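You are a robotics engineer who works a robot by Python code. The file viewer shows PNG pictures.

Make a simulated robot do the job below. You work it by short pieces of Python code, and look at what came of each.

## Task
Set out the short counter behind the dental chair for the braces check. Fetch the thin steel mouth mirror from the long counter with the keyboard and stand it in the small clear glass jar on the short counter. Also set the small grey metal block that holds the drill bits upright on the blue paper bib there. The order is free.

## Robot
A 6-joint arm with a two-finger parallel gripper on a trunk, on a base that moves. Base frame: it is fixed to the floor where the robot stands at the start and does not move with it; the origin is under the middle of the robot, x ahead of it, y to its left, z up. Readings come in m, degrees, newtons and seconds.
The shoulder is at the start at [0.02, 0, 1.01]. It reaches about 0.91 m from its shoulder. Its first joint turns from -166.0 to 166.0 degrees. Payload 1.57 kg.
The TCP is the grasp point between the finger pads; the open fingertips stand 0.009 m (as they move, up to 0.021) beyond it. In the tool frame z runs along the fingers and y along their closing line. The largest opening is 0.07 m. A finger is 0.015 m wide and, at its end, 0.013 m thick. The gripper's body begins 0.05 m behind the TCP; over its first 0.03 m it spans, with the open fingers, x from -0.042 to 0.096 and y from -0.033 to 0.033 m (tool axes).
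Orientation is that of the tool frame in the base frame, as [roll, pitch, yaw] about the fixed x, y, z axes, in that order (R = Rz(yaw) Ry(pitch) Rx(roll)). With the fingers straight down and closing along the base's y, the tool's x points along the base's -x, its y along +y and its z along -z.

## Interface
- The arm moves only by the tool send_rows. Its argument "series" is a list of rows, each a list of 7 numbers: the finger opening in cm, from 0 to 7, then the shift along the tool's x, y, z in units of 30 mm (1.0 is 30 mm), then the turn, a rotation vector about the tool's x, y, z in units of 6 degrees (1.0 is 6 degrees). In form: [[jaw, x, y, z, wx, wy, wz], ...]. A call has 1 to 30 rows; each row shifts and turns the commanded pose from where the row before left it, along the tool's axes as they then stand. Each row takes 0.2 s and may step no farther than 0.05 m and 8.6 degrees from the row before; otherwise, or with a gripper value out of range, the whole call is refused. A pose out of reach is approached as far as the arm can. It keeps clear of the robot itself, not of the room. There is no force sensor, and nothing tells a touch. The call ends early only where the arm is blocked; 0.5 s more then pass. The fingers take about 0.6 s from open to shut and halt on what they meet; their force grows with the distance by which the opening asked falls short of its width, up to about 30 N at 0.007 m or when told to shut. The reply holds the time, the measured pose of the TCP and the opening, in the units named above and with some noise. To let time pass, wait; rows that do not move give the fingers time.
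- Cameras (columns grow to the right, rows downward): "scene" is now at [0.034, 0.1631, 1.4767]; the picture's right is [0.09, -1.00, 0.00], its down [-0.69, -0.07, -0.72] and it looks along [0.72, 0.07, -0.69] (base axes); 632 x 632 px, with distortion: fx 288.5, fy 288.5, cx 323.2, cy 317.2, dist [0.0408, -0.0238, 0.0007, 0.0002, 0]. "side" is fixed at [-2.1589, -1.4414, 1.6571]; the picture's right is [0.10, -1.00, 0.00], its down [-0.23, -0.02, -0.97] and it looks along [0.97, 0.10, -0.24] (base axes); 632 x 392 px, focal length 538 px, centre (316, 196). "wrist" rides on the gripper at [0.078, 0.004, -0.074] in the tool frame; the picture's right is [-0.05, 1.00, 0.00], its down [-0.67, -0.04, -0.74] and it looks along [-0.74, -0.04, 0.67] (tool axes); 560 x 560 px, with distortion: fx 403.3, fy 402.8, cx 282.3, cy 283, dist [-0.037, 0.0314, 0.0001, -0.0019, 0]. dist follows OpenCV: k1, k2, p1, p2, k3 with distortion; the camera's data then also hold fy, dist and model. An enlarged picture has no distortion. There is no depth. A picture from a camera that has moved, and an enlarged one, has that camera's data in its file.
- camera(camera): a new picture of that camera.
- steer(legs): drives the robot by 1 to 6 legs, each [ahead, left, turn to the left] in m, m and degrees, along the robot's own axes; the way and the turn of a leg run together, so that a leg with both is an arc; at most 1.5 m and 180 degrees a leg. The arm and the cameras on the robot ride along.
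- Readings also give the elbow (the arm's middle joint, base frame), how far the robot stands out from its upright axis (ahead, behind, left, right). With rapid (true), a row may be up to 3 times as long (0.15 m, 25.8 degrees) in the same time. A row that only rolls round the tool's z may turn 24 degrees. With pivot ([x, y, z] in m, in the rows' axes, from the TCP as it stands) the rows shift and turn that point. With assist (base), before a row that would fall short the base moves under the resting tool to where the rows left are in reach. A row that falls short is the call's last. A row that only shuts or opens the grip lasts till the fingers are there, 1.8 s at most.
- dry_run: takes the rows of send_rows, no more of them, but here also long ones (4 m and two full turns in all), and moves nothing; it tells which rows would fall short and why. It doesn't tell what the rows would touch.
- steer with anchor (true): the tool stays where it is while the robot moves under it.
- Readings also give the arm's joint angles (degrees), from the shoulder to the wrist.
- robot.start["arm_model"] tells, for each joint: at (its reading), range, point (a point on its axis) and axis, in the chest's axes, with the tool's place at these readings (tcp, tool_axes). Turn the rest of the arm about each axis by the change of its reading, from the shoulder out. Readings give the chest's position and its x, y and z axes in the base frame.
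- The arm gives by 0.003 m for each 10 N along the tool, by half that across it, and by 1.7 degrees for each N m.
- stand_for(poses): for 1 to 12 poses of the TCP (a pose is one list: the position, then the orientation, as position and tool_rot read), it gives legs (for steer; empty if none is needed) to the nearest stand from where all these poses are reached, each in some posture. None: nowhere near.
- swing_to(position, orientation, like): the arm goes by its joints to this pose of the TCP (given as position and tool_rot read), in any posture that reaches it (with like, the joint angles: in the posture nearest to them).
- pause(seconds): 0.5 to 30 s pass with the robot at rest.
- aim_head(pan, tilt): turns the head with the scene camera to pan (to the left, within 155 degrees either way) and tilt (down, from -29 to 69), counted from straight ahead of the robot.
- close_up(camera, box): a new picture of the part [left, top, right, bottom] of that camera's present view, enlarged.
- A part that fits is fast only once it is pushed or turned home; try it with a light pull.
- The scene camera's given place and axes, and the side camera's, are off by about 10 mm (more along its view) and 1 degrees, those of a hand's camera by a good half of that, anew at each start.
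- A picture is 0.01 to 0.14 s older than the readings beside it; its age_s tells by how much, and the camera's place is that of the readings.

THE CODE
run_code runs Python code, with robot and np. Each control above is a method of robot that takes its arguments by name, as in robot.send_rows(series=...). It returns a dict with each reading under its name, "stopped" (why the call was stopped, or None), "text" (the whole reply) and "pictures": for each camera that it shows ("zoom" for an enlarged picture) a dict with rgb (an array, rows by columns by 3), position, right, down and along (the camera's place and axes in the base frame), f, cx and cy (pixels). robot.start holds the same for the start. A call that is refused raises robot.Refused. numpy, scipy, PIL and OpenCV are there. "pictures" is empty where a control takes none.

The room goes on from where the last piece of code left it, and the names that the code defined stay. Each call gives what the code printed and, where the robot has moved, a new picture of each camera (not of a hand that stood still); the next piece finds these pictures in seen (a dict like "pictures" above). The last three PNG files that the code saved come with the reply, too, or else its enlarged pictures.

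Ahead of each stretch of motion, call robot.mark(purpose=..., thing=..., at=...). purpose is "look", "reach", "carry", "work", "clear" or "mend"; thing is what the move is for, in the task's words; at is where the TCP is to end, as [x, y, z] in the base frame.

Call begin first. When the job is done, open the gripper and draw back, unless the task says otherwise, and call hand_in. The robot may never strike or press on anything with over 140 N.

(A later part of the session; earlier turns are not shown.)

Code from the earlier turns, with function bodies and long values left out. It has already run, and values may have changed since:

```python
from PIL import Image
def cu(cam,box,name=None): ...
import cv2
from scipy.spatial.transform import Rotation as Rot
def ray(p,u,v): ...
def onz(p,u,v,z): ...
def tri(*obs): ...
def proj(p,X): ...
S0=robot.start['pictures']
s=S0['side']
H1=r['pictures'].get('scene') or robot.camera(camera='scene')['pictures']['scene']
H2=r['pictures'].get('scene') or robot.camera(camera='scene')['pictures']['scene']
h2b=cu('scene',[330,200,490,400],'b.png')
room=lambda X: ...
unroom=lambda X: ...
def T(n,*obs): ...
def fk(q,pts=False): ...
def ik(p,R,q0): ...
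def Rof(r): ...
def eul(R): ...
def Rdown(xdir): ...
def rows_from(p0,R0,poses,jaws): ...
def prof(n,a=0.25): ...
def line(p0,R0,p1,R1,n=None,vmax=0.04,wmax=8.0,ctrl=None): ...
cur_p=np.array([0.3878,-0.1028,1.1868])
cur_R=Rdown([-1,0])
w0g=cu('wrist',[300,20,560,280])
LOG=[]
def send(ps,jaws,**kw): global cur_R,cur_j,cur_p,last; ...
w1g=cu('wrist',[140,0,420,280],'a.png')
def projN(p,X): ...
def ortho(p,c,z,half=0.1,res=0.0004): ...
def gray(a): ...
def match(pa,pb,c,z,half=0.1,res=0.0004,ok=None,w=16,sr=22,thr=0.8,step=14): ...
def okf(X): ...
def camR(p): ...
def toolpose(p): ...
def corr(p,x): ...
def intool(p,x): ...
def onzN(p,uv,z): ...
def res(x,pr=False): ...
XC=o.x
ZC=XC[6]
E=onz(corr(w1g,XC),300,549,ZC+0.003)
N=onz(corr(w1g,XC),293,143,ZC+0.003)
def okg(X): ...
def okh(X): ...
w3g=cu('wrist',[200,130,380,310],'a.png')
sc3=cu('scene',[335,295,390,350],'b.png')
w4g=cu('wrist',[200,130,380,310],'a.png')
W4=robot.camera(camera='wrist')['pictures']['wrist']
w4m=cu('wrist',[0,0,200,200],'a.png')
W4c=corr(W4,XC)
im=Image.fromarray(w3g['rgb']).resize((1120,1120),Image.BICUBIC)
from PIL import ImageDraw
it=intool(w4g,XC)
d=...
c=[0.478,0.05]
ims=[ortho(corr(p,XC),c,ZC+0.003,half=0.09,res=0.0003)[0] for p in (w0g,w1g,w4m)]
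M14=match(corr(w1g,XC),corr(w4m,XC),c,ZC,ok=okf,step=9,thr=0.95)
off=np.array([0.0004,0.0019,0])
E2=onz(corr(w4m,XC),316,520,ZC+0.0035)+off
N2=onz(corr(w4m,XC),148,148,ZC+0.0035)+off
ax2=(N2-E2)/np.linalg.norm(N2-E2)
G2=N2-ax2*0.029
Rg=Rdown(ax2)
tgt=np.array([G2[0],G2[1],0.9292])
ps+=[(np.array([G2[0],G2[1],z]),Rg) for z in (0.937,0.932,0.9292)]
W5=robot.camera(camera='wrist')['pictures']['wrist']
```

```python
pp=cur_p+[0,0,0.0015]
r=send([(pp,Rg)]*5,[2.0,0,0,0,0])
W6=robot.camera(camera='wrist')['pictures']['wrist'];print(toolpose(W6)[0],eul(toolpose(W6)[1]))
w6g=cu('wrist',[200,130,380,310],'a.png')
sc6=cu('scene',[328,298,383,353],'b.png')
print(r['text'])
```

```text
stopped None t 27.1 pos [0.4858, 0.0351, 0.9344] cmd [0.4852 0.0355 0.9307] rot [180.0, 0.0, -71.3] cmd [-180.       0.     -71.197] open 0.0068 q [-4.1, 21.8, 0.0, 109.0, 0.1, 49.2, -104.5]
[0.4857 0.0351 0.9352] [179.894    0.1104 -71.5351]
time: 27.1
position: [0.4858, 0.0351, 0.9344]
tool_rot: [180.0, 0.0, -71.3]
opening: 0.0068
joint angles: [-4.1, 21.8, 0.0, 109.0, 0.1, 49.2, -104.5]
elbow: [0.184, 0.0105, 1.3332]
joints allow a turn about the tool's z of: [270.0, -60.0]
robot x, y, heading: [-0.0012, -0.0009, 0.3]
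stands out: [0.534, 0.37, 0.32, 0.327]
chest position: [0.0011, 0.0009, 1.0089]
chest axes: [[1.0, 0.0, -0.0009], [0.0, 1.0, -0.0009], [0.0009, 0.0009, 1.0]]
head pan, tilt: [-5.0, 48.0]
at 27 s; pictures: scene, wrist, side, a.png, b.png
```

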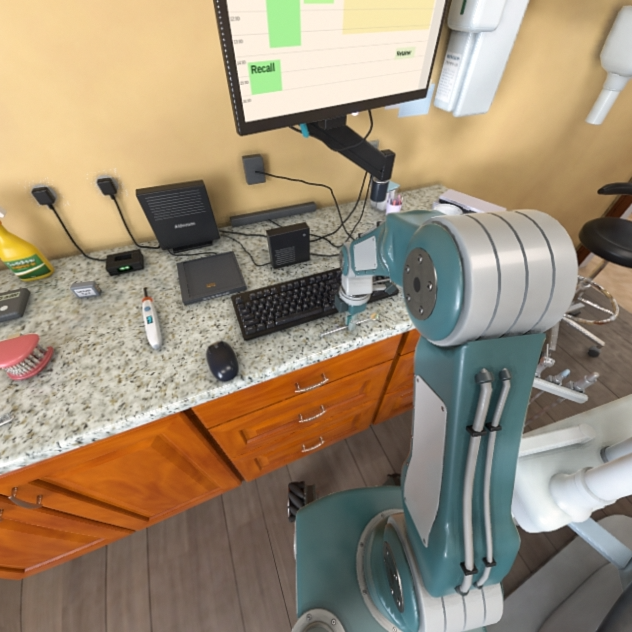

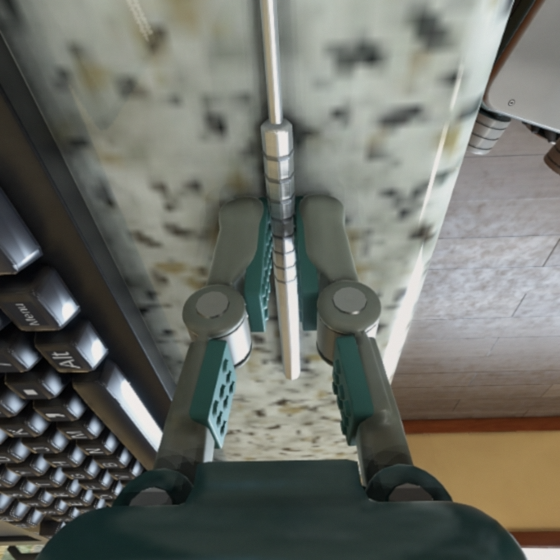

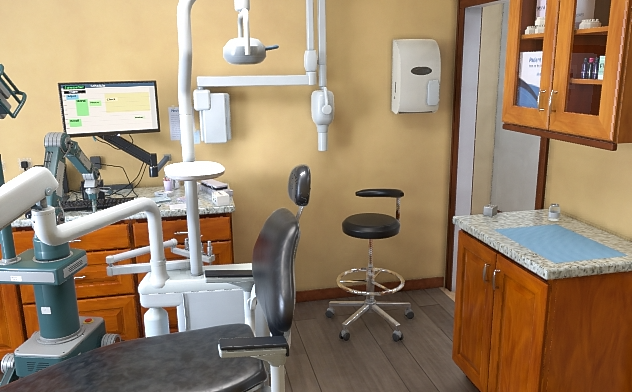

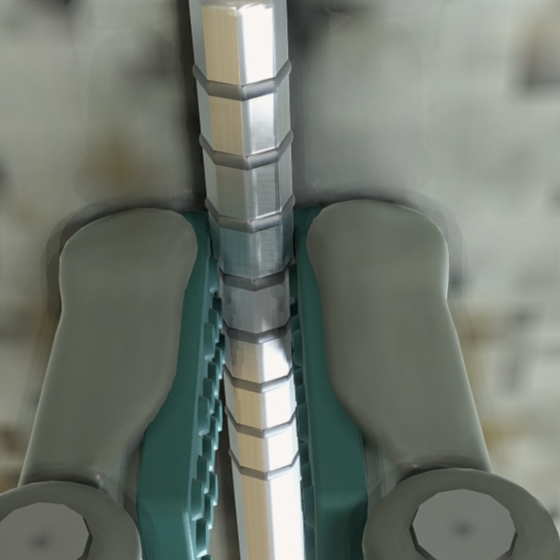

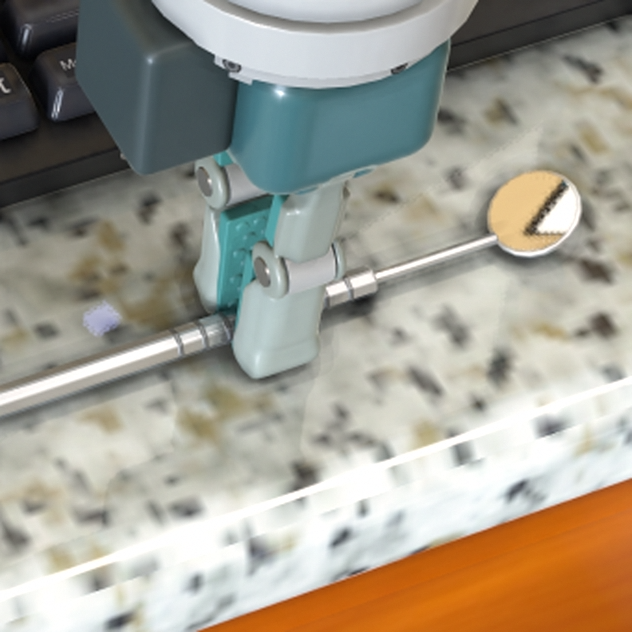

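```python
robot.mark(purpose="carry",thing="mouth mirror",at=[0.485,0.0355,0.954])
ps=[(np.array([cur_p[0],cur_p[1],z]),Rg) for z in (0.933,0.936,0.940,0.945,0.950,0.954)]
r=send(ps,0)
W7=robot.camera(camera='wrist')['pictures']['wrist'];print(toolpose(W7)[0],eul(toolpose(W7)[1]))
w7g=cu('wrist',[200,130,380,310],'a.png')
sc7=cu('scene',[315,285,385,355],'b.png')
```

```text
stopped None t 28.6 pos [0.4846, 0.0352, 0.9568] cmd [0.4852 0.0355 0.954 ] rot [180.0, 0.0, -71.3] cmd [-180.       0.     -71.197] open 0.0068 q [-4.2, 19.8, 0.0, 108.0, 0.0, 52.1, -104.3]
[0.4848 0.0341 0.9551] [179.9039   0.1    -71.5578]
at 29 s; pictures: scene, wrist, side, a.png, b.png
```

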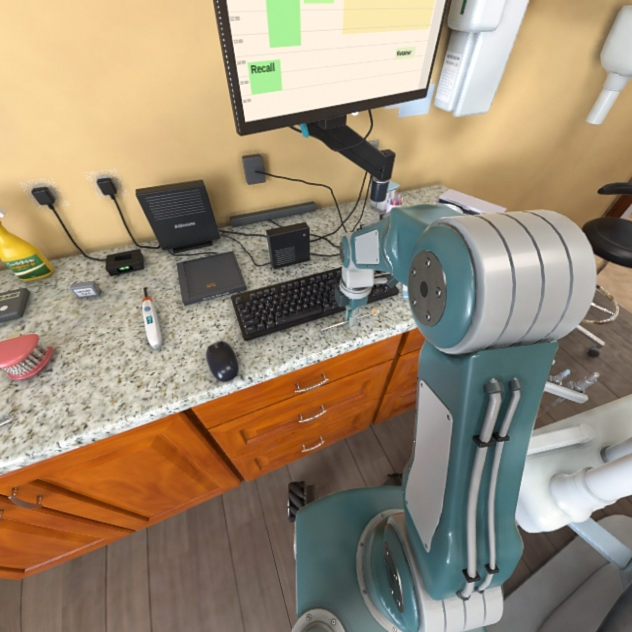

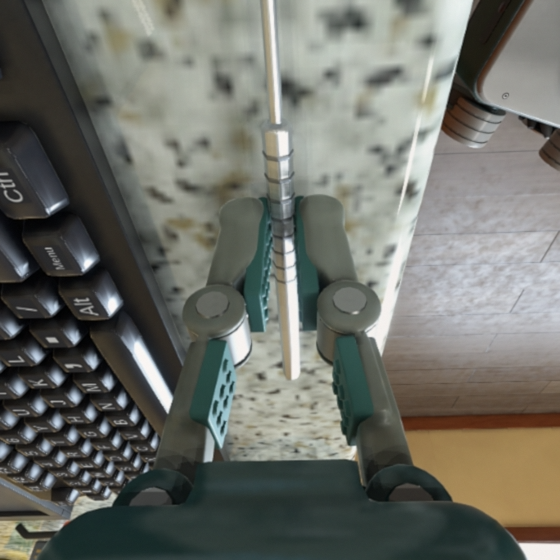

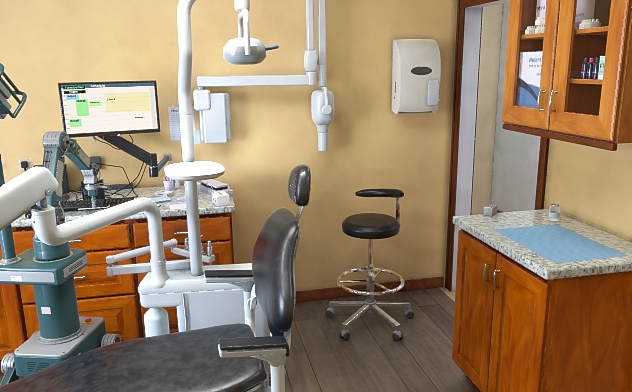

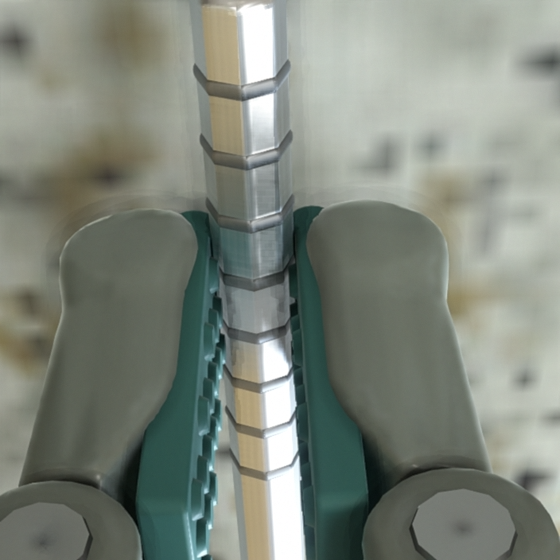

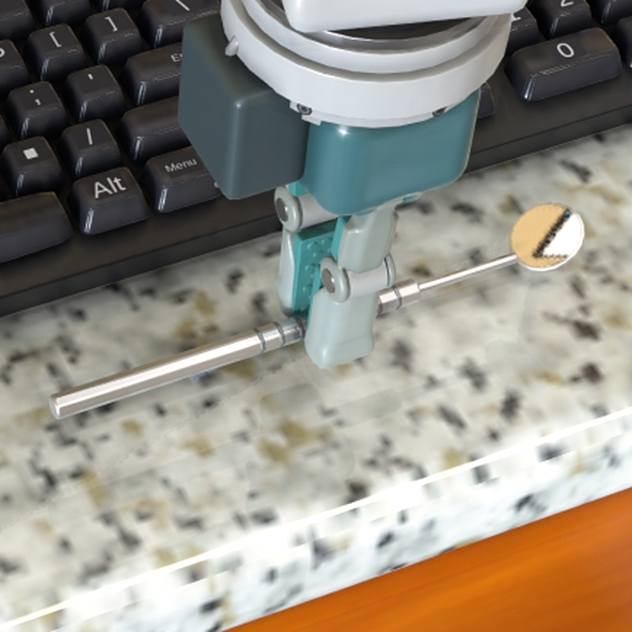

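```python
def shift(pa,pb,box):
    l,t,r_,b_=box
    ga=cv2.cvtColor(pa['rgb'],cv2.COLOR_RGB2GRAY).astype(np.float32);gb=cv2.cvtColor(pb['rgb'],cv2.COLOR_RGB2GRAY).astype(np.float32)
    m=cv2.matchTemplate(gb[t-12:b_+12,l-12:r_+12],ga[t:b_,l:r_],cv2.TM_CCOEFF_NORMED)
    _,mx,_,(a,b)=cv2.minMaxLoc(m)
    try:
        da=0.5*(m[b,a-1]-m[b,a+1])/(m[b,a-1]-2*m[b,a]+m[b,a+1]);db=0.5*(m[b-1,a]-m[b+1,a])/(m[b-1,a]-2*m[b,a]+m[b+1,a])
    except IndexError: da=db=0
    return round(float(a+da-12),2),round(float(b+db-12),2),round(mx,2)
BX=[(208,50,286,180),(236,360,294,490),(20,470,130,540)]
for bx in BX: print(shift(w6g,w7g,bx))
w7e=cu('wrist',[250,330,340,420],'a.png')
# candidate upright carry poses (chest frame), tool x up
def Rup(yaw,pitch=0):
    y,p=np.radians(yaw),np.radians(pitch)
    z=np.array([np.cos(y)*np.cos(p),np.sin(y)*np.cos(p),-np.sin(p)]);x=np.array([np.cos(y)*np.sin(p),np.sin(y)*np.sin(p),np.cos(p)])
    return np.c_[x,np.cross(z,x),z]
qn=np.array(last['joint angles']);CH=np.array([0.001,0.0004,1.0089])
def path_ik(ps,q0,ch=CH,Rb=np.eye(3)):
    out=[];q=q0
    for p,R in ps:
        q,e=ik(Rb.T@(p-ch),Rb.T@R,q);out.append((q,e))
    return out
for yaw,P in ((-72,[0.36,-0.2,1.15]),(-60,[0.38,-0.2,1.15]),(-90,[0.33,-0.2,1.15]),(-45,[0.42,-0.15,1.15])):
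    ps=line(cur_p,cur_R,P,Rup(yaw),n=14,ctrl=[cur_p[0],cur_p[1],1.13])
    o_=path_ik(ps,qn);print(yaw,P,o_[-1][0].round(0),max(e for q,e in o_).round(4),fk(o_[-1][0],True)[2][3].round(3),fk(o_[-1][0],True)[2][5].round(3))
```

```text
(-0.06, 0.04, 0.99)
(-0.11, 0.02, 1.0)
(-0.87, -0.31, 0.83)
-72 [0.36, -0.2, 1.15] [   4.   -6.    0.  141. -106.   75.  -43.] 0.0 [ 0.019 -0.001  0.365] [ 0.3   -0.019  0.141]
-60 [0.38, -0.2, 1.15] [   7.   -8.    0.  143. -118.   64.  -39.] 0.0 [0.004 0.001 0.365] [ 0.284 -0.035  0.141]
-90 [0.33, -0.2, 1.15] [  2.  -2.   0. 136. -91.  89. -46.] 0.0 [ 0.047 -0.001  0.364] [ 0.329 -0.009  0.141]
-45 [0.42, -0.15, 1.15] [   3.   -9.    0.  143. -128.   58.  -34.] 0.0 [0.003 0.    0.365] [ 0.284 -0.015  0.141]
at 29 s; pictures: a.png
```

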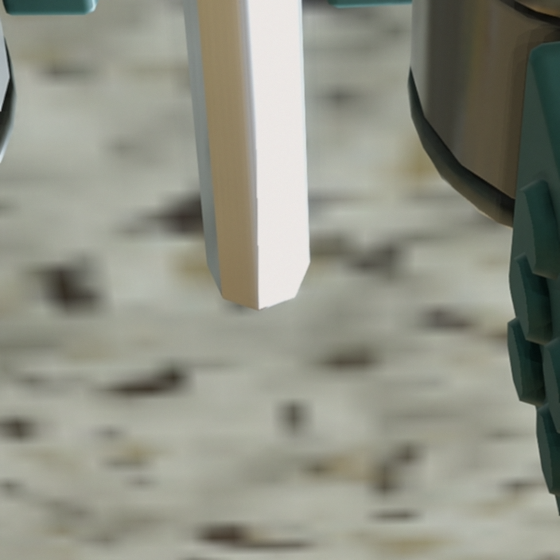

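```python
pc=np.array([0.365,-0.19,1.15]);Rc=Rup(-72)
robot.mark(purpose="carry",thing="mouth mirror",at=[float(x) for x in pc])
n=18;ss=prof(n)
P0,P1,P2,P3=cur_p.copy(),cur_p+[0,0,0.16],np.array([0.50,-0.14,1.15]),pc
w=Rot.from_matrix(cur_R.T@Rc).as_rotvec()
sr=np.r_[0,0,prof(n-3),1]
ps=[((1-s)**3*P0+3*s*(1-s)**2*P1+3*s*s*(1-s)*P2+s**3*P3,cur_R@Rot.from_rotvec(w*t).as_matrix()) for s,t in zip(ss,sr)]
o_=path_ik(ps,qn)
for (p,R),(q,e) in zip(ps,o_): print(p.round(3),(p+R@[-0.082,0,0.018]).round(3),q.round(0),round(e,4))
rows=rows_from(cur_p,cur_R,ps,[0]*n);print(np.abs(np.array(rows)).max(0))
d=robot.dry_run(series=rows)['text'];print(d)
if 'every row is in reach' in d:
    r=send(ps,0)
    w8g=cu('wrist',[200,130,380,310],'a.png')
    for bx in BX: print(shift(w7g,w8g,bx))
    print(r['stands out'])
```

```text
[0.485 0.035 0.958] [0.459 0.113 0.94 ] [  -4.   20.    0.  108.   -0.   52. -104.] 0.0
[0.485 0.035 0.969] [0.459 0.113 0.951] [  -4.   19.    0.  107.   -0.   54. -104.] 0.0
[0.485 0.033 0.987] [0.459 0.11  0.968] [  -4.   18.    0.  106.   -1.   56. -104.] 0.0
[0.486 0.027 1.011] [0.46  0.103 0.987] [  -5.   16.    0.  105.   -5.   59. -101.] 0.0
[0.486 0.016 1.037] [0.461 0.09  1.006] [ -6.  14.   0. 103. -11.  62. -98.] 0.0
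[0.485 0.001 1.061] [0.462 0.07  1.02 ] [ -7.  12.   0. 103. -19.  63. -94.] 0.0
[ 0.484 -0.017  1.081] [0.462 0.046 1.03 ] [ -8.  10.   0. 104. -27.  65. -89.] 0.0
[ 0.481 -0.037  1.098] [0.462 0.019 1.038] [ -8.   8.   0. 105. -36.  65. -85.] 0.0
[ 0.476 -0.058  1.112] [ 0.46  -0.011  1.045] [ -8.   6.   0. 107. -45.  66. -81.] 0.0
[ 0.469 -0.081  1.124] [ 0.456 -0.043  1.05 ] [ -8.   5.   0. 111. -54.  66. -76.] 0.0
[ 0.459 -0.104  1.133] [ 0.45  -0.076  1.054] [ -7.   3.   0. 115. -64.  67. -71.] 0.0
[ 0.447 -0.125  1.14 ] [ 0.441 -0.108  1.058] [ -6.   2.   0. 119. -73.  68. -65.] 0.0
[ 0.431 -0.146  1.145] [ 0.428 -0.14   1.061] [ -5.   0.   0. 124. -83.  69. -59.] 0.0
[ 0.411 -0.165  1.148] [ 0.412 -0.168  1.064] [ -3.  -1.   0. 130. -92.  72. -52.] 0.0
[ 0.392 -0.177  1.149] [ 0.396 -0.188  1.066] [ -1.  -3.   0. 134. -98.  74. -48.] 0.0
[ 0.378 -0.185  1.15 ] [ 0.383 -0.2    1.068] [   1.   -4.    0.  138. -102.   76.  -45.] 0.0
[ 0.368 -0.189  1.15 ] [ 0.374 -0.206  1.068] [   1.   -5.    0.  139. -104.   76.  -44.] 0.0
[ 0.365 -0.19   1.15 ] [ 0.371 -0.207  1.068] [   2.   -5.    0.  140. -104.   76.  -44.] 0.0
[0.     0.7885 0.8186 0.8628 0.0093 1.3313 0.0093]
every row is in reach
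code25:14: UserWarning: Gimbal lock detected. Setting third angle to zero since it is not possible to uniquely determine all angles.
  r=send(ps,0)
stopped None t 32.7 pos [0.3642, -0.1918, 1.1531] cmd [ 0.365 -0.19   1.15 ] rot [106.4, -89.8, 1.4] cmd [108. -90.   0.] open 0.0068 q [2.0, -5.9, 0.0, 139.7, -103.9, 75.8, -44.6]
(0.26, -0.53, 0.74)
(-11.57, -3.25, 0.03)
(0.76, 0.04, 0.74)
[0.385, 0.37, 0.32, 0.327]
at 33 s; pictures: scene, wrist, side, a.png
```

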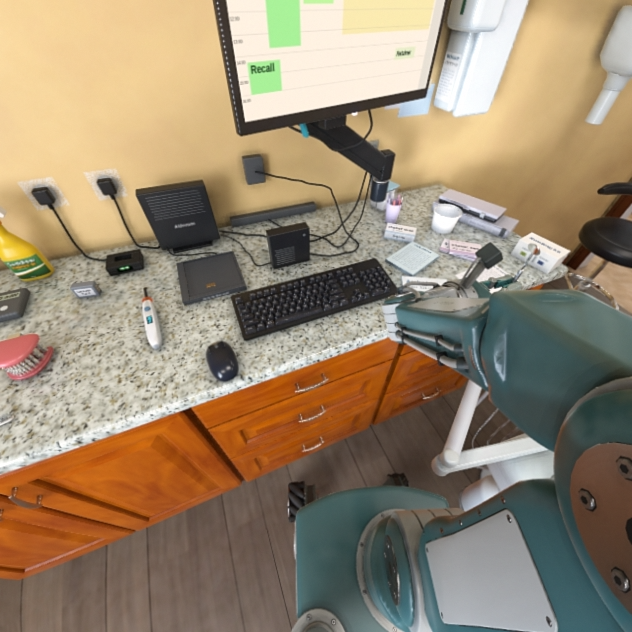

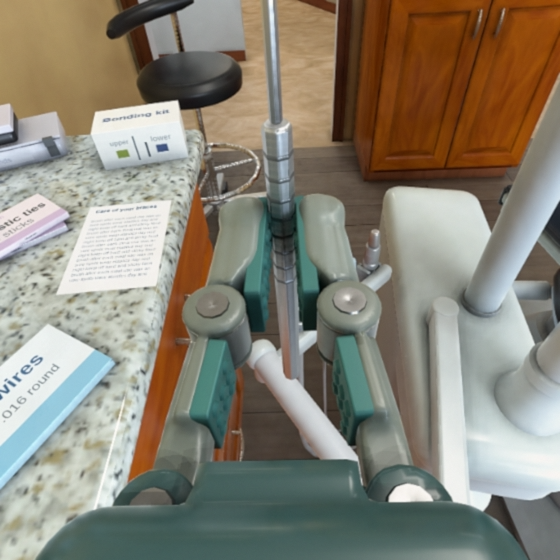

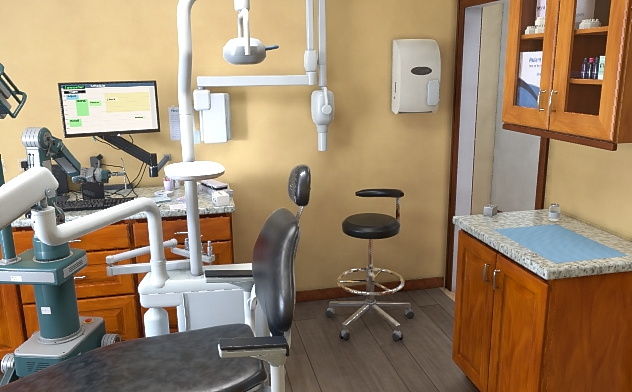

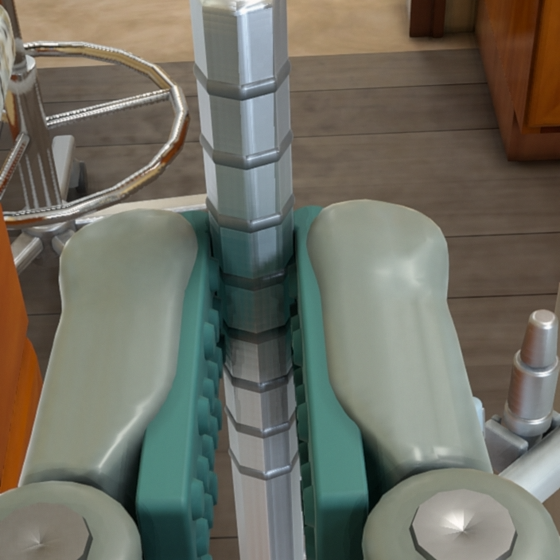

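```python
import warnings;warnings.filterwarnings('ignore')
def rpose(r):
    x,y,h=r['robot x, y, heading'];u=room([x,y,0]);return np.array([u[0],u[1],h-16.4])
def leg(a,b):
    th=np.radians(b[2]-a[2]);h=np.radians(a[2]);d=np.array(b[:2])-a[:2]
    d=np.array([[np.cos(h),np.sin(h)],[-np.sin(h),np.cos(h)]])@d
    if abs(th)>1e-6:
        s_,c_=np.sin(th)/th,(1-np.cos(th))/th;d=np.linalg.solve([[s_,-c_],[c_,s_]],d)
    return [round(float(d[0]),4),round(float(d[1]),4),round(float(np.degrees(th)),2)]
def Tb(r):
    x,y,h=r['robot x, y, heading'];return np.array([x,y,0]),Rot.from_euler('z',h,degrees=True).as_matrix()
def drive(wps,**kw):
    global last,cur_p,cur_R
    a=rpose(last);legs=[]
    for b in wps:
        b=np.array(b,float);legs.append(leg(a,b));a=b
    print(legs)
    t0,R0=Tb(last)
    r=robot.steer(legs=legs,**kw);t1,R1_=Tb(r)
    if not kw.get('anchor'):
        cur_p=R1_@R0.T@(cur_p-t0)+t1;cur_R=R1_@R0.T@cur_R
    last=r
    print('stopped',r['stopped'],'t',r['time'],'room pose',rpose(r),'open',r['opening'],'pos',r['position'],cur_p)
    return r
def endtcp(wp):
    t0,R0=Tb(last);loc=R0.T@(cur_p-t0)
    return [round(float(x),3) for x in unroom([wp[0],wp[1],0])+Rot.from_euler('z',wp[2]+16.4,degrees=True).as_matrix()@loc]
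wps=[(-0.01,0.85,-16.1),(-0.55,1.3,-55),(-1.7,1.3,-90)]
robot.mark(purpose="carry",thing="mouth mirror",at=endtcp(wps[-1]))
r=drive(wps)
H4=robot.camera(camera='scene')['pictures']['scene']
w9g=cu('wrist',[200,130,380,310],'a.png')
```

```text
[[-0.2441, 0.8148, -0.0], [-0.7146, 0.0532, -38.9], [-0.3512, -1.114, -35.0]]
stopped None t 46.6 room pose [ -1.7057   1.3149 -90.8   ] open 0.0068 pos [-2.0948, 0.3804, 1.1526] [-2.0934  0.3767  1.15  ]
at 47 s; pictures: scene, wrist, side, a.png
```

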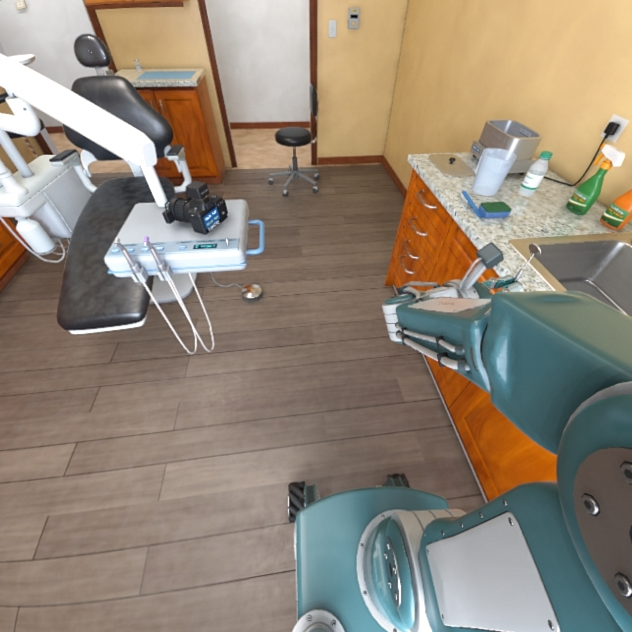

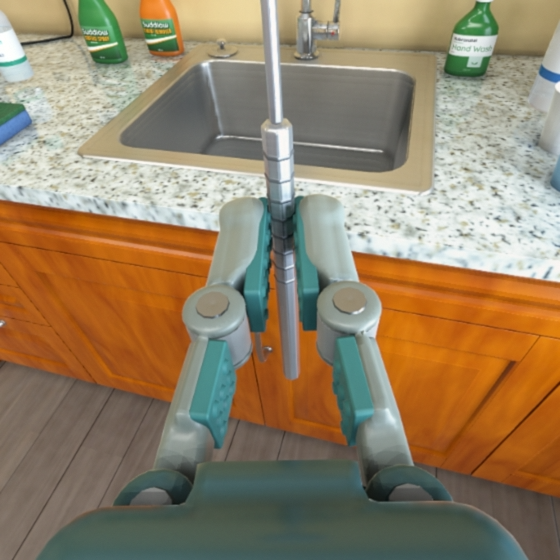

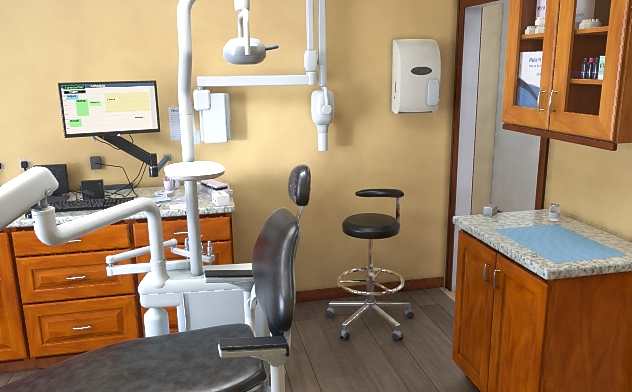

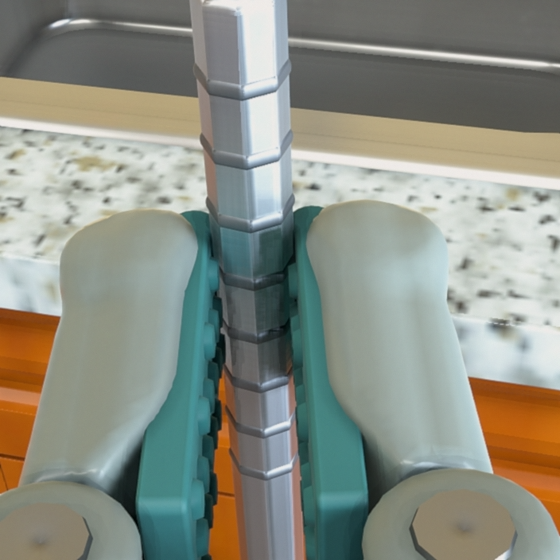

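```python
h4a=cu('scene',[100,160,280,300],'a.png')
h4b=cu('scene',[40,20,340,220],'b.png')
X=T('purple tip',(H4,147,239),(h2b,481,183))
X=T('tray corner near',(H4,106,262),(h2b,457,325))
for z in (X[2],X[2]-0.03):
    print([room(onz(H4,*uv,z)).round(3) for uv in ((264,222),(263,252),(246,263),(246,201))])
for uv in ((408,156),(440,200),(480,252)): print('sink edge',room(onz(H4,*uv,0.914)))
for n,uv in dict(sinkbase=(385,285),pedal=(252,294),pedalR=(263,294),stool1=(285,196),stool2=(316,192),stool3=(270,182),cabR=(220,182),chairbase=(195,290)).items(): print(n,room(onz(H4,*uv,0.0)))
T('stoolA',(H4,293,134),(H1,425,250),(H2,45,250))
T('headrest',(H4,91,52),(s,299,185),(H1,340,197))
```

```text
purple tip base [-1.2097  0.1601  0.9792] room [-1.1153  0.4951  0.9792] [0.0056, 0.0056]
tray corner near base [-1.0404  0.1798  0.8923] room [-0.9473  0.4662  0.8923] [0.0005, 0.0005]
[array([-1.437,  0.265,  0.892]), array([-1.44 ,  0.458,  0.892]), array([-1.388,  0.513,  0.892]), array([-1.357,  0.092,  0.892])]
[array([-1.431,  0.212,  0.862]), array([-1.434,  0.415,  0.862]), array([-1.379,  0.473,  0.862]), array([-1.347,  0.03 ,  0.862])]
sink edge [-2.1495 -0.2642  0.914 ]
sink edge [-2.1404  0.2065  0.914 ]
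sink edge [-2.1391  0.5597  0.914 ]
sinkbase [-2.1934 -0.3073  0.    ]
pedal [-1.1951 -0.3066  0.    ]
pedalR [-1.2753 -0.2988  0.    ]
stool1 [-1.4567 -1.8321  0.    ]
stool2 [-1.8004 -1.895   0.    ]
stool3 [-1.2876 -2.1966  0.    ]
cabR [-0.7118 -2.2445  0.    ]
chairbase [-0.7741 -0.3905  0.    ]
stoolA base [-0.9636 -2.3608  0.5379] room [-1.5909 -1.9927  0.5379] [0.0018, 0.0277, 0.029]
headrest base [-0.1274 -1.1744  1.2229] room [-0.4538 -1.0907  1.2229] [0.0221, 0.0185, 0.0052]
at 47 s; pictures: a.png, b.png
```

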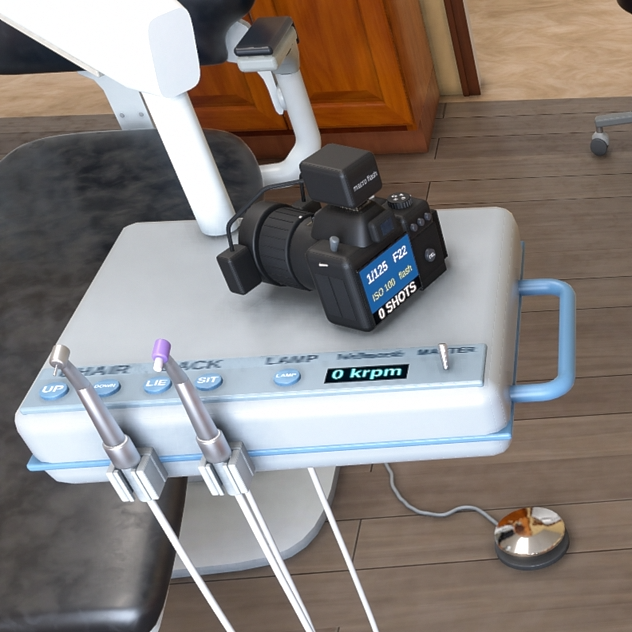

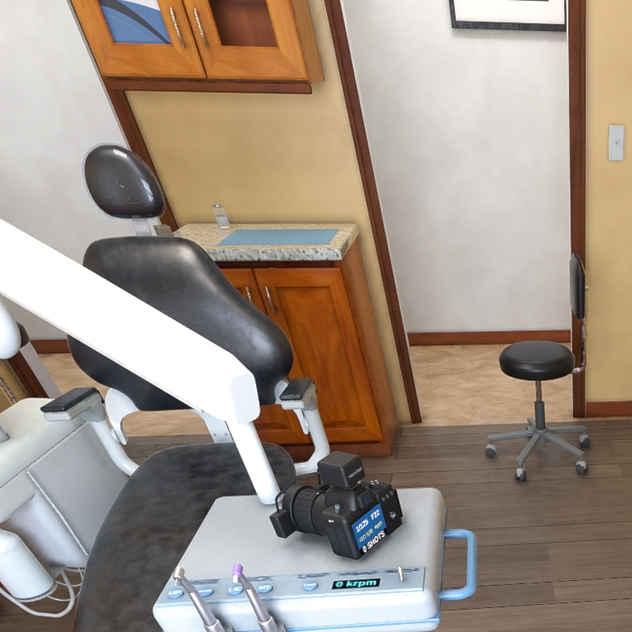

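```python
W9=robot.camera(camera='wrist')['pictures']['wrist'];W9c=corr(W9,XC)
for uv in ((10,196),(150,215),(400,252),(550,275)): print('edge underside',room(onz(W9c,*uv,0.88)))
print('sinkcorner',room(onz(W9c,431,190,0.917)),room(onz(W9c,80,153,0.917)),room(onz(H4,509,241,0.917)))
# robot's own outline, from the head camera
for n,uv,z in (('FLwheel',(289,500),0.08),('FRwheel',(407,478),0.08),('platform',(296,560),0.78)):
    print(n,onz(S0['scene'] if 0 else H4,*uv,z)@np.eye(3), Tb(last)[1].T@(onz(H4,*uv,z)-Tb(last)[0]))
```

```text
edge underside [-2.2011  0.4127  0.88  ]
edge underside [-2.2088  0.6534  0.88  ]
edge underside [-2.2152  0.9949  0.88  ]
edge underside [-2.2178  1.162   0.88  ]
sinkcorner [-2.2984  1.0193  0.917 ] [-2.2819  0.5011  0.917 ] [-2.2582  0.5148  0.917 ]
FLwheel [-1.6788  0.5806  0.08  ] [0.2803 0.2631 0.08  ]
FRwheel [-2.1538  0.4087  0.08  ] [ 0.3181 -0.2406  0.08  ]
platform [-1.8068  0.7749  0.78  ] [0.0587 0.1921 0.78  ]
at 47 s; pictures: none, as the robot has not moved
```

```python
wps=[(-1.795,0.95,-90),(-1.795,-0.5,-90),(-1.48,-1.2,-40)]
robot.mark(purpose="carry",thing="mouth mirror",at=endtcp(wps[-1]))
r=drive(wps)
H5=robot.camera(camera='scene')['pictures']['scene']
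W10=robot.camera(camera='wrist')['pictures']['wrist']
w10g=cu('wrist',[200,130,380,310],'a.png')
```

```text
[[0.3655, -0.0867, 0.8], [1.45, -0.0, 0.0], [0.7924, -0.0107, 50.0]]
stopped None t 59.5 room pose [ -1.501   -1.2149 -40.6   ] open 0.0068 pos [-0.8419, -1.9141, 1.1525] [-0.8421 -1.9132  1.15  ]
at 60 s; pictures: scene, wrist, side, a.png
```

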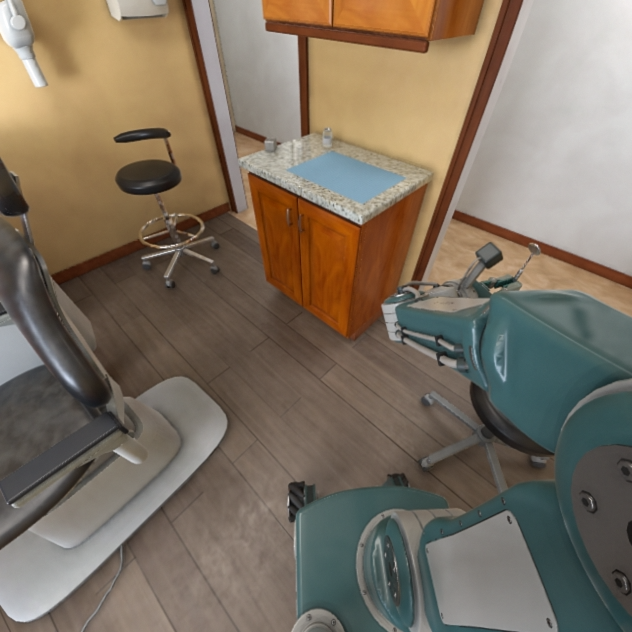

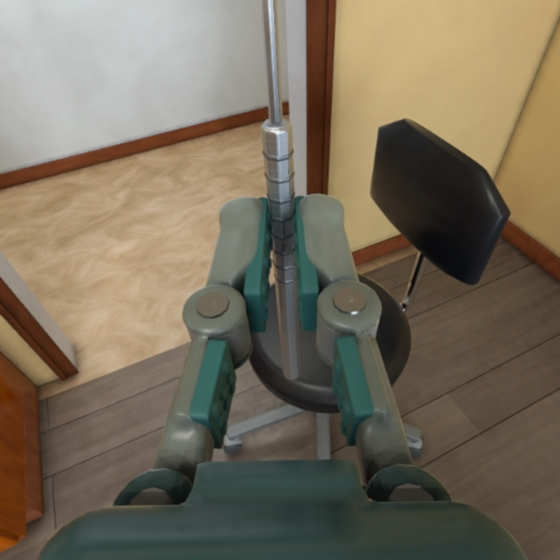

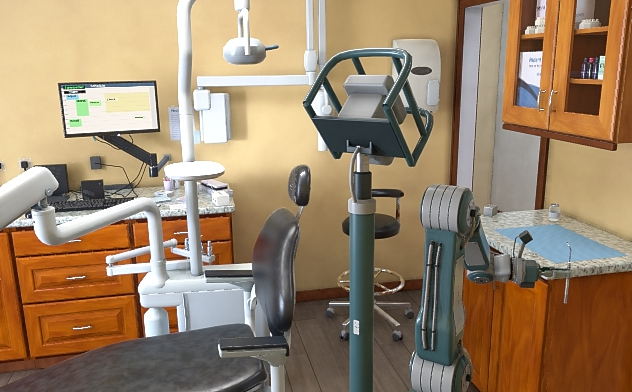

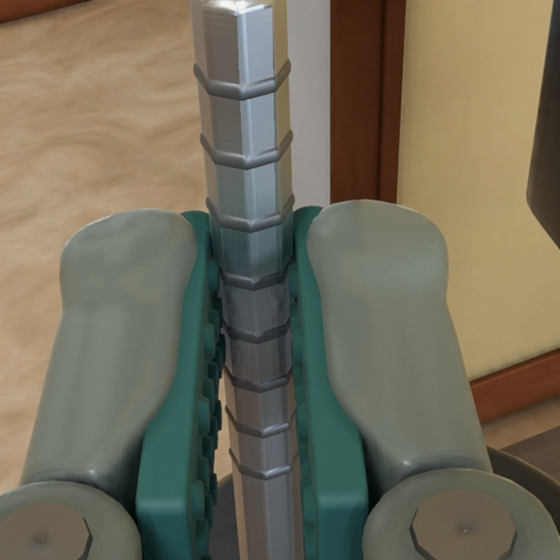

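```python
s5=cu('side',[490,215,610,315],'a.png')
h5a=cu('scene',[235,110,345,190],'b.png')
h5c=cu('scene',[245,120,298,173],'c.png')
h5j=cu('scene',[301,112,354,165])
for n,uv in dict(cb1=(180,377),cb2=(227,420),cb3=(218,443),cb4=(205,392),cb5=(160,507),cabR=(352,339),cabL=(268,281),w1=(427,404),w2=(424,467),w3=(538,463),sB1=(170,286),sB2=(215,271),sB3=(146,267)).items(): print(n,room(onz(H5,*uv,0.0)))
for n,uv in dict(c1=(240,160),c2=(361,216),c3=(432,173),c4=(316,133),b1=(288,170),b2=(364,204),b3=(405,177),b4=(331,151),jar=(327,145),block=(271,151)).items(): print(n,room(onz(H5,*uv,0.914)))
T('headrest rear',(H5,26,205),(s,309,200))
T('back rear',(H5,105,385),(s,292,320))
```

```text
cb1 [-0.1941 -1.1686  0.    ]
cb2 [-0.6018 -1.2137  0.    ]
cb3 [-0.6678 -1.12    0.    ]
cb4 [-0.3801 -1.2178 -0.    ]
cb5 [-0.719  -0.8071  0.    ]
cabR [-0.7247 -2.0634  0.    ]
cabL [ 0.1035 -2.0419  0.    ]
w1 [-1.2953 -2.009   0.    ]
w2 [-1.4451 -1.7265  0.    ]
w3 [-1.8128 -2.1128  0.    ]
sB1 [ 0.5813 -1.4946  0.    ]
sB2 [ 0.4974 -1.8245  0.    ]
sB3 [ 0.93   -1.4694  0.    ]
c1 [-0.0076 -1.9445  0.914 ]
c2 [-0.7788 -1.9456  0.914 ]
c3 [-0.7702 -2.4691  0.914 ]
c4 [ 0.0154 -2.4989  0.914 ]
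b1 [-0.2664 -2.0323  0.914 ]
b2 [-0.7287 -2.0255  0.914 ]
b3 [-0.7047 -2.3481  0.914 ]
b4 [-0.245  -2.3504  0.914 ]
jar [-0.1687 -2.4     0.914 ]
block [-0.0209 -2.1298  0.914 ]
headrest rear base [-0.2007 -1.2175  1.1685] room [-0.5363 -1.1113  1.1685] [0.0059, 0.0059]
back rear base [-0.3952 -1.1678  0.7723] room [-0.7089 -1.0087  0.7723] [0.0135, 0.0135]
at 60 s; pictures: a.png, b.png, c.png
```

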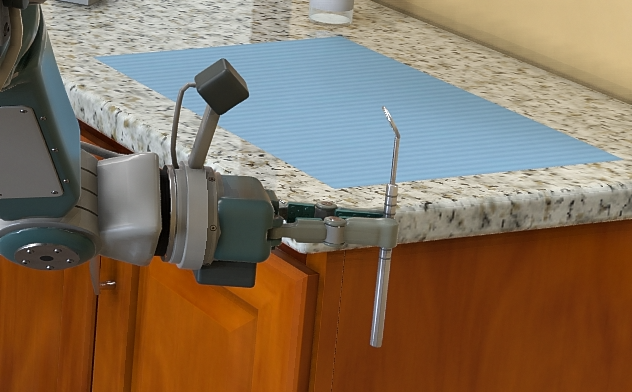

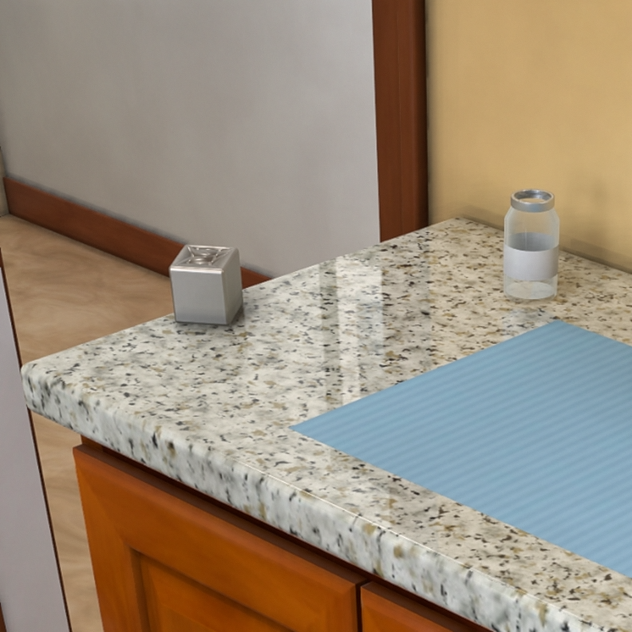

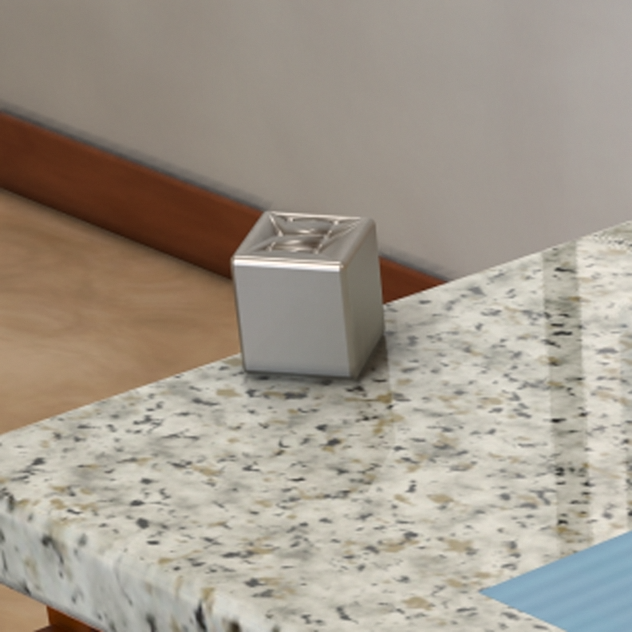

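```python
OB=dict(stoolw=(-1.445,-1.71),stoolw1=(-1.295,-1.98),chairb=(-0.60,-1.22),chairb2=(-0.67,-1.13),chairb3=(-0.38,-1.23),chairb4=(-0.2,-1.2),arm=(-0.87,-1.05),counter=(-0.78,-1.945),counter2=(-0.4,-1.945))
def clear(wps):
    a=rpose(last);out={k:9 for k in OB}
    for b in wps:
        b=np.array(b,float);l=leg(a,b)
        for s_ in np.linspace(0,1,30):
            th=np.radians(l[2])*s_;h=np.radians(a[2])
            V=np.eye(2) if abs(th)<1e-6 else np.array([[np.sin(th),-(1-np.cos(th))],[1-np.cos(th),np.sin(th)]])/th
            p=a[:2]+np.array([[np.cos(h),-np.sin(h)],[np.sin(h),np.cos(h)]])@V@(np.array(l[:2])*s_);hh=h+th
            for k,o_ in OB.items():
                d=np.array([[np.cos(hh),np.sin(hh)],[-np.sin(hh),np.cos(hh)]])@(np.array(o_)-p)
                e=np.abs(d)-[0.37,0.325];out[k]=round(min(out[k],np.linalg.norm(np.maximum(e,0))+min(e.max(),0)),3)
        a=b
    return out
wps=[(-1.08,-1.47,-15),(-0.85,-1.58,-3),(-0.42,-1.59,0)]
print(clear(wps))
for nm,uv in dict(a=(233,262),b=(347,262),c=(377,220),d=(267,212)).items(): print(nm,room(onz(h5c,*uv,0.964)))
for nm,uv in dict(a=(245,373),b=(357,378),c=(385,330)).items(): print(nm,room(onz(h5c,*uv,0.914)))
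st=np.array([-0.42,-1.59,1.0089])
for yaw in (-85,-95,-105,-115):
  for z in (1.11,1.01):
    R=Rup(yaw,12);p=np.array([-0.17,-2.40,z])-R@[0,0,0.018]
    q,e=ik(p-st,R,[65,40,0,80,-120,50,-50]);print(yaw,z,q.round(0),round(e,4))
for a_ in (-25,65,155,245):
    for P in ((-0.03,-2.13,0.945),(-0.42,-2.17,0.945)):
        q,e=ik(np.array(P)-st,Rdown([np.cos(np.radians(a_)),np.sin(np.radians(a_))]),[55,40,0,60,0,70,-50]);print(a_,q.round(0),round(e,4))
```

```text
{'stoolw': np.float64(-0.023), 'stoolw1': np.float64(0.111), 'chairb': np.float64(0.039), 'chairb2': np.float64(0.11), 'chairb3': np.float64(0.035), 'chairb4': np.float64(0.065), 'arm': np.float64(0.135), 'counter': np.float64(0.03), 'counter2': np.float64(0.021)}
a [-0.0229 -2.095   0.964 ]
b [-0.0575 -2.1288  0.964 ]
c [-0.0255 -2.1719  0.964 ]
d [ 0.0169 -2.145   0.964 ]
a [-0.0051 -2.1063  0.914 ]
b [-0.045  -2.1367  0.914 ]
c [-0.0082 -2.1833  0.914 ]
-85 1.11 [  71.   47.    0.   61. -112.   15.  -64.] 0.0
-85 1.01 [  71.   53.    0.   67. -140.   22.  -35.] 0.0
-95 1.11 [ 68.  50.   0.  56. -95.  27. -78.] 0.0
-95 1.01 [  68.   55.    0.   62. -116.   30.  -55.] 0.0
-105 1.11 [ 65.  54.   0.  47. -86.  39. -86.] 0.0
-105 1.01 [  65.   59.    0.   54. -100.   40.  -68.] 0.0
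-115 1.11 [ 63.  63.   0.  30. -78.  52. -95.] 0.0
-115 1.01 [ 63.  66.   0.  41. -88.  50. -78.] 0.0
-25 [  48.   42.    0.   78.  -24.   52. -172.] 0.1013
-25 [  87.   26.    0.  115.  -69.   13. -172.] 0.1345
65 [55. 50.  0. 58. -0. 72. 60.] 0.0
65 [92. 37.  0. 82. -0. 61. 23.] 0.0
155 [ 55.  50.   0.  58.  -0.  72. -30.] 0.0
155 [ 92.  37.   0.  82.  -0.  61. -67.] 0.0
245 [  55.   50.    0.   58.   -0.   72. -120.] 0.0
245 [  92.   37.    0.   82.   -0.   61. -157.] 0.0
at 60 s; pictures: none, as the robot has not moved
```

```python
from scipy.optimize import minimize
fin=(-0.40,-1.585,0)
def cost(x):
    c=clear([(x[0],x[1],x[2]*100),(x[3],x[4],x[5]*100),fin]);return sum(np.exp(-v/0.02) for v in c.values())+0.05*(abs(x[2]+0.4)+abs(x[5]-x[2])+abs(x[5]))
best=min((minimize(cost,x0,method='Nelder-Mead',options=dict(maxfev=500)) for x0 in ([-1.12,-1.42,-0.25,-0.85,-1.57,-0.08],[-1.2,-1.35,-0.3,-0.95,-1.54,-0.15])),key=lambda o:o.fun)
x=best.x;wps=[(x[0],x[1],x[2]*100),(x[3],x[4],x[5]*100),fin];print(np.array(wps),clear(wps))
```

```text
[[ -1.1203  -1.4019 -25.6546]
 [ -0.8748  -1.5417  -7.9879]
 [ -0.4     -1.585    0.    ]] {'stoolw': np.float64(0.014), 'stoolw1': np.float64(0.165), 'chairb': np.float64(0.028), 'chairb2': np.float64(0.107), 'chairb3': np.float64(0.03), 'chairb4': np.float64(0.06), 'arm': np.float64(0.101), 'counter': np.float64(0.036), 'counter2': np.float64(0.025)}
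at 60 s; pictures: none, as the robot has not moved
```

```python
h5w=cu('scene',[370,380,490,500],'a.png')
h5x=cu('scene',[270,460,350,540],'b.png')
h5y=cu('scene',[130,350,260,480],'c.png')
```

```text
at 60 s; pictures: a.png, b.png, c.png
```

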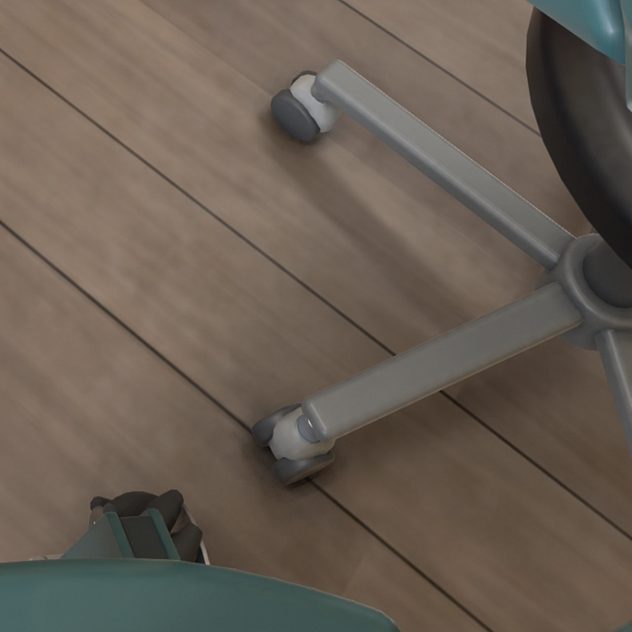

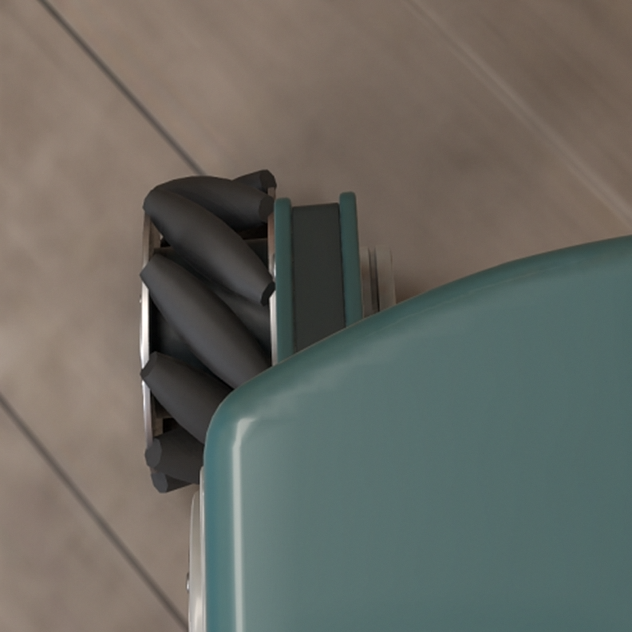

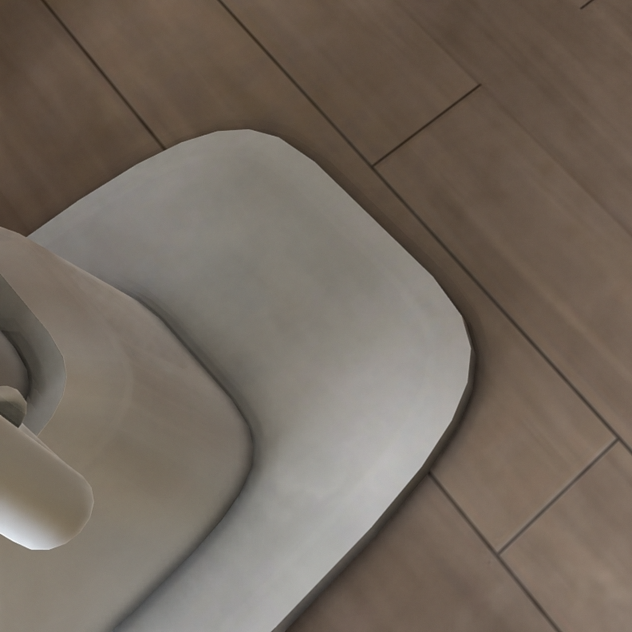

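```python
t0,R0=Tb(last)
print('caster',[room(onz(h5w,*uv,0.03)).round(3) for uv in ((253,433),(283,483),(272,103))])
print('own wheels',R0.T@(onz(h5x,141,300,0.1)-t0),R0.T@(onz(h5x,200,178,0.1)-t0),R0.T@(onz(h5w,208,560,0.1)-t0),R0.T@(onz(h5w,140,491,0.1)-t0))
print('plate',[room(onz(h5y,*uv,0.01)).round(3) for uv in ((280,137),(380,225),(465,318),(477,360),(455,430))])
OB.update(stoolw=tuple(room(onz(h5w,253,433,0.03))[:2]),stoolwb=tuple(room(onz(h5w,283,483,0.03))[:2]),chairb=tuple(room(onz(h5y,465,318,0.01))[:2]),chairb5=tuple(room(onz(h5y,477,360,0.01))[:2]),chairb3=tuple(room(onz(h5y,380,225,0.01))[:2]))
best=minimize(cost,x,method='Nelder-Mead',options=dict(maxfev=800))
x=best.x;wps=[(x[0],x[1],x[2]*100),(x[3],x[4],x[5]*100),fin];print(np.array(wps),clear(wps))
```

```text
caster [array([-1.413, -1.713,  0.03 ]), array([-1.453, -1.696,  0.03 ]), array([-1.26 , -1.994,  0.03 ])]
own wheels [0.2906 0.2687 0.1   ] [0.344  0.2369 0.1   ] [ 0.2855 -0.2344  0.1   ] [ 0.3389 -0.1938  0.1   ]
plate [array([-0.241, -1.197,  0.01 ]), array([-0.422, -1.219,  0.01 ]), array([-0.581, -1.225,  0.01 ]), array([-0.629, -1.208,  0.01 ]), array([-0.674, -1.152,  0.01 ])]
[[ -1.1045  -1.3938 -26.7562]
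 [ -0.8702  -1.5445  -8.0371]
 [ -0.4     -1.585    0.    ]] {'stoolw': np.float64(0.004), 'stoolw1': np.float64(0.164), 'chairb': np.float64(0.026), 'chairb2': np.float64(0.104), 'chairb3': np.float64(0.04), 'chairb4': np.float64(0.06), 'arm': np.float64(0.088), 'counter': np.float64(0.036), 'counter2': np.float64(0.023), 'stoolwb': np.float64(0.009), 'chairb5': np.float64(0.039)}
at 60 s; pictures: none, as the robot has not moved
```

```python
wps=[(-1.10,-1.395,-26),(-0.87,-1.545,-8),(-0.40,-1.585,0)]
robot.mark(purpose="carry",thing="mouth mirror",at=endtcp(wps[-1]))
r=drive(wps)
if r['stopped'] is None:
    robot.aim_head(pan=-75,tilt=33)
H6=robot.camera(camera='scene')['pictures']['scene']
W11=robot.camera(camera='wrist')['pictures']['wrist']
print(r['text'])
```

```text
[[0.4352, 0.0698, 14.6], [0.2649, -0.0765, 18.0], [0.472, -0.0071, 8.0]]
stopped None t 66.2 room pose [-0.3999 -1.5837 -0.2   ] open 0.0068 pos [0.4672, -1.717, 1.1515] [ 0.4675 -1.7137  1.15  ]
time: 66.2
position: [0.4672, -1.717, 1.1515]
tool_rot: [110.7, -89.8, 13.3]
opening: 0.0068
joint angles: [2.0, -5.9, 0.0, 139.7, -103.9, 75.8, -44.6]
elbow: [0.0833, -1.6294, 1.3732]
robot x, y, heading: [0.0635, -1.6322, 16.2]
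stands out: [0.385, 0.367, 0.329, 0.318]
chest position: [0.0644, -1.6341, 1.009]
chest axes: [[0.9604, 0.2787, -0.0006], [-0.2787, 0.9604, -0.0008], [0.0004, 0.0009, 1.0]]
head pan, tilt: [-5.0, 48.0]
at 68 s; pictures: scene, wrist, side
```

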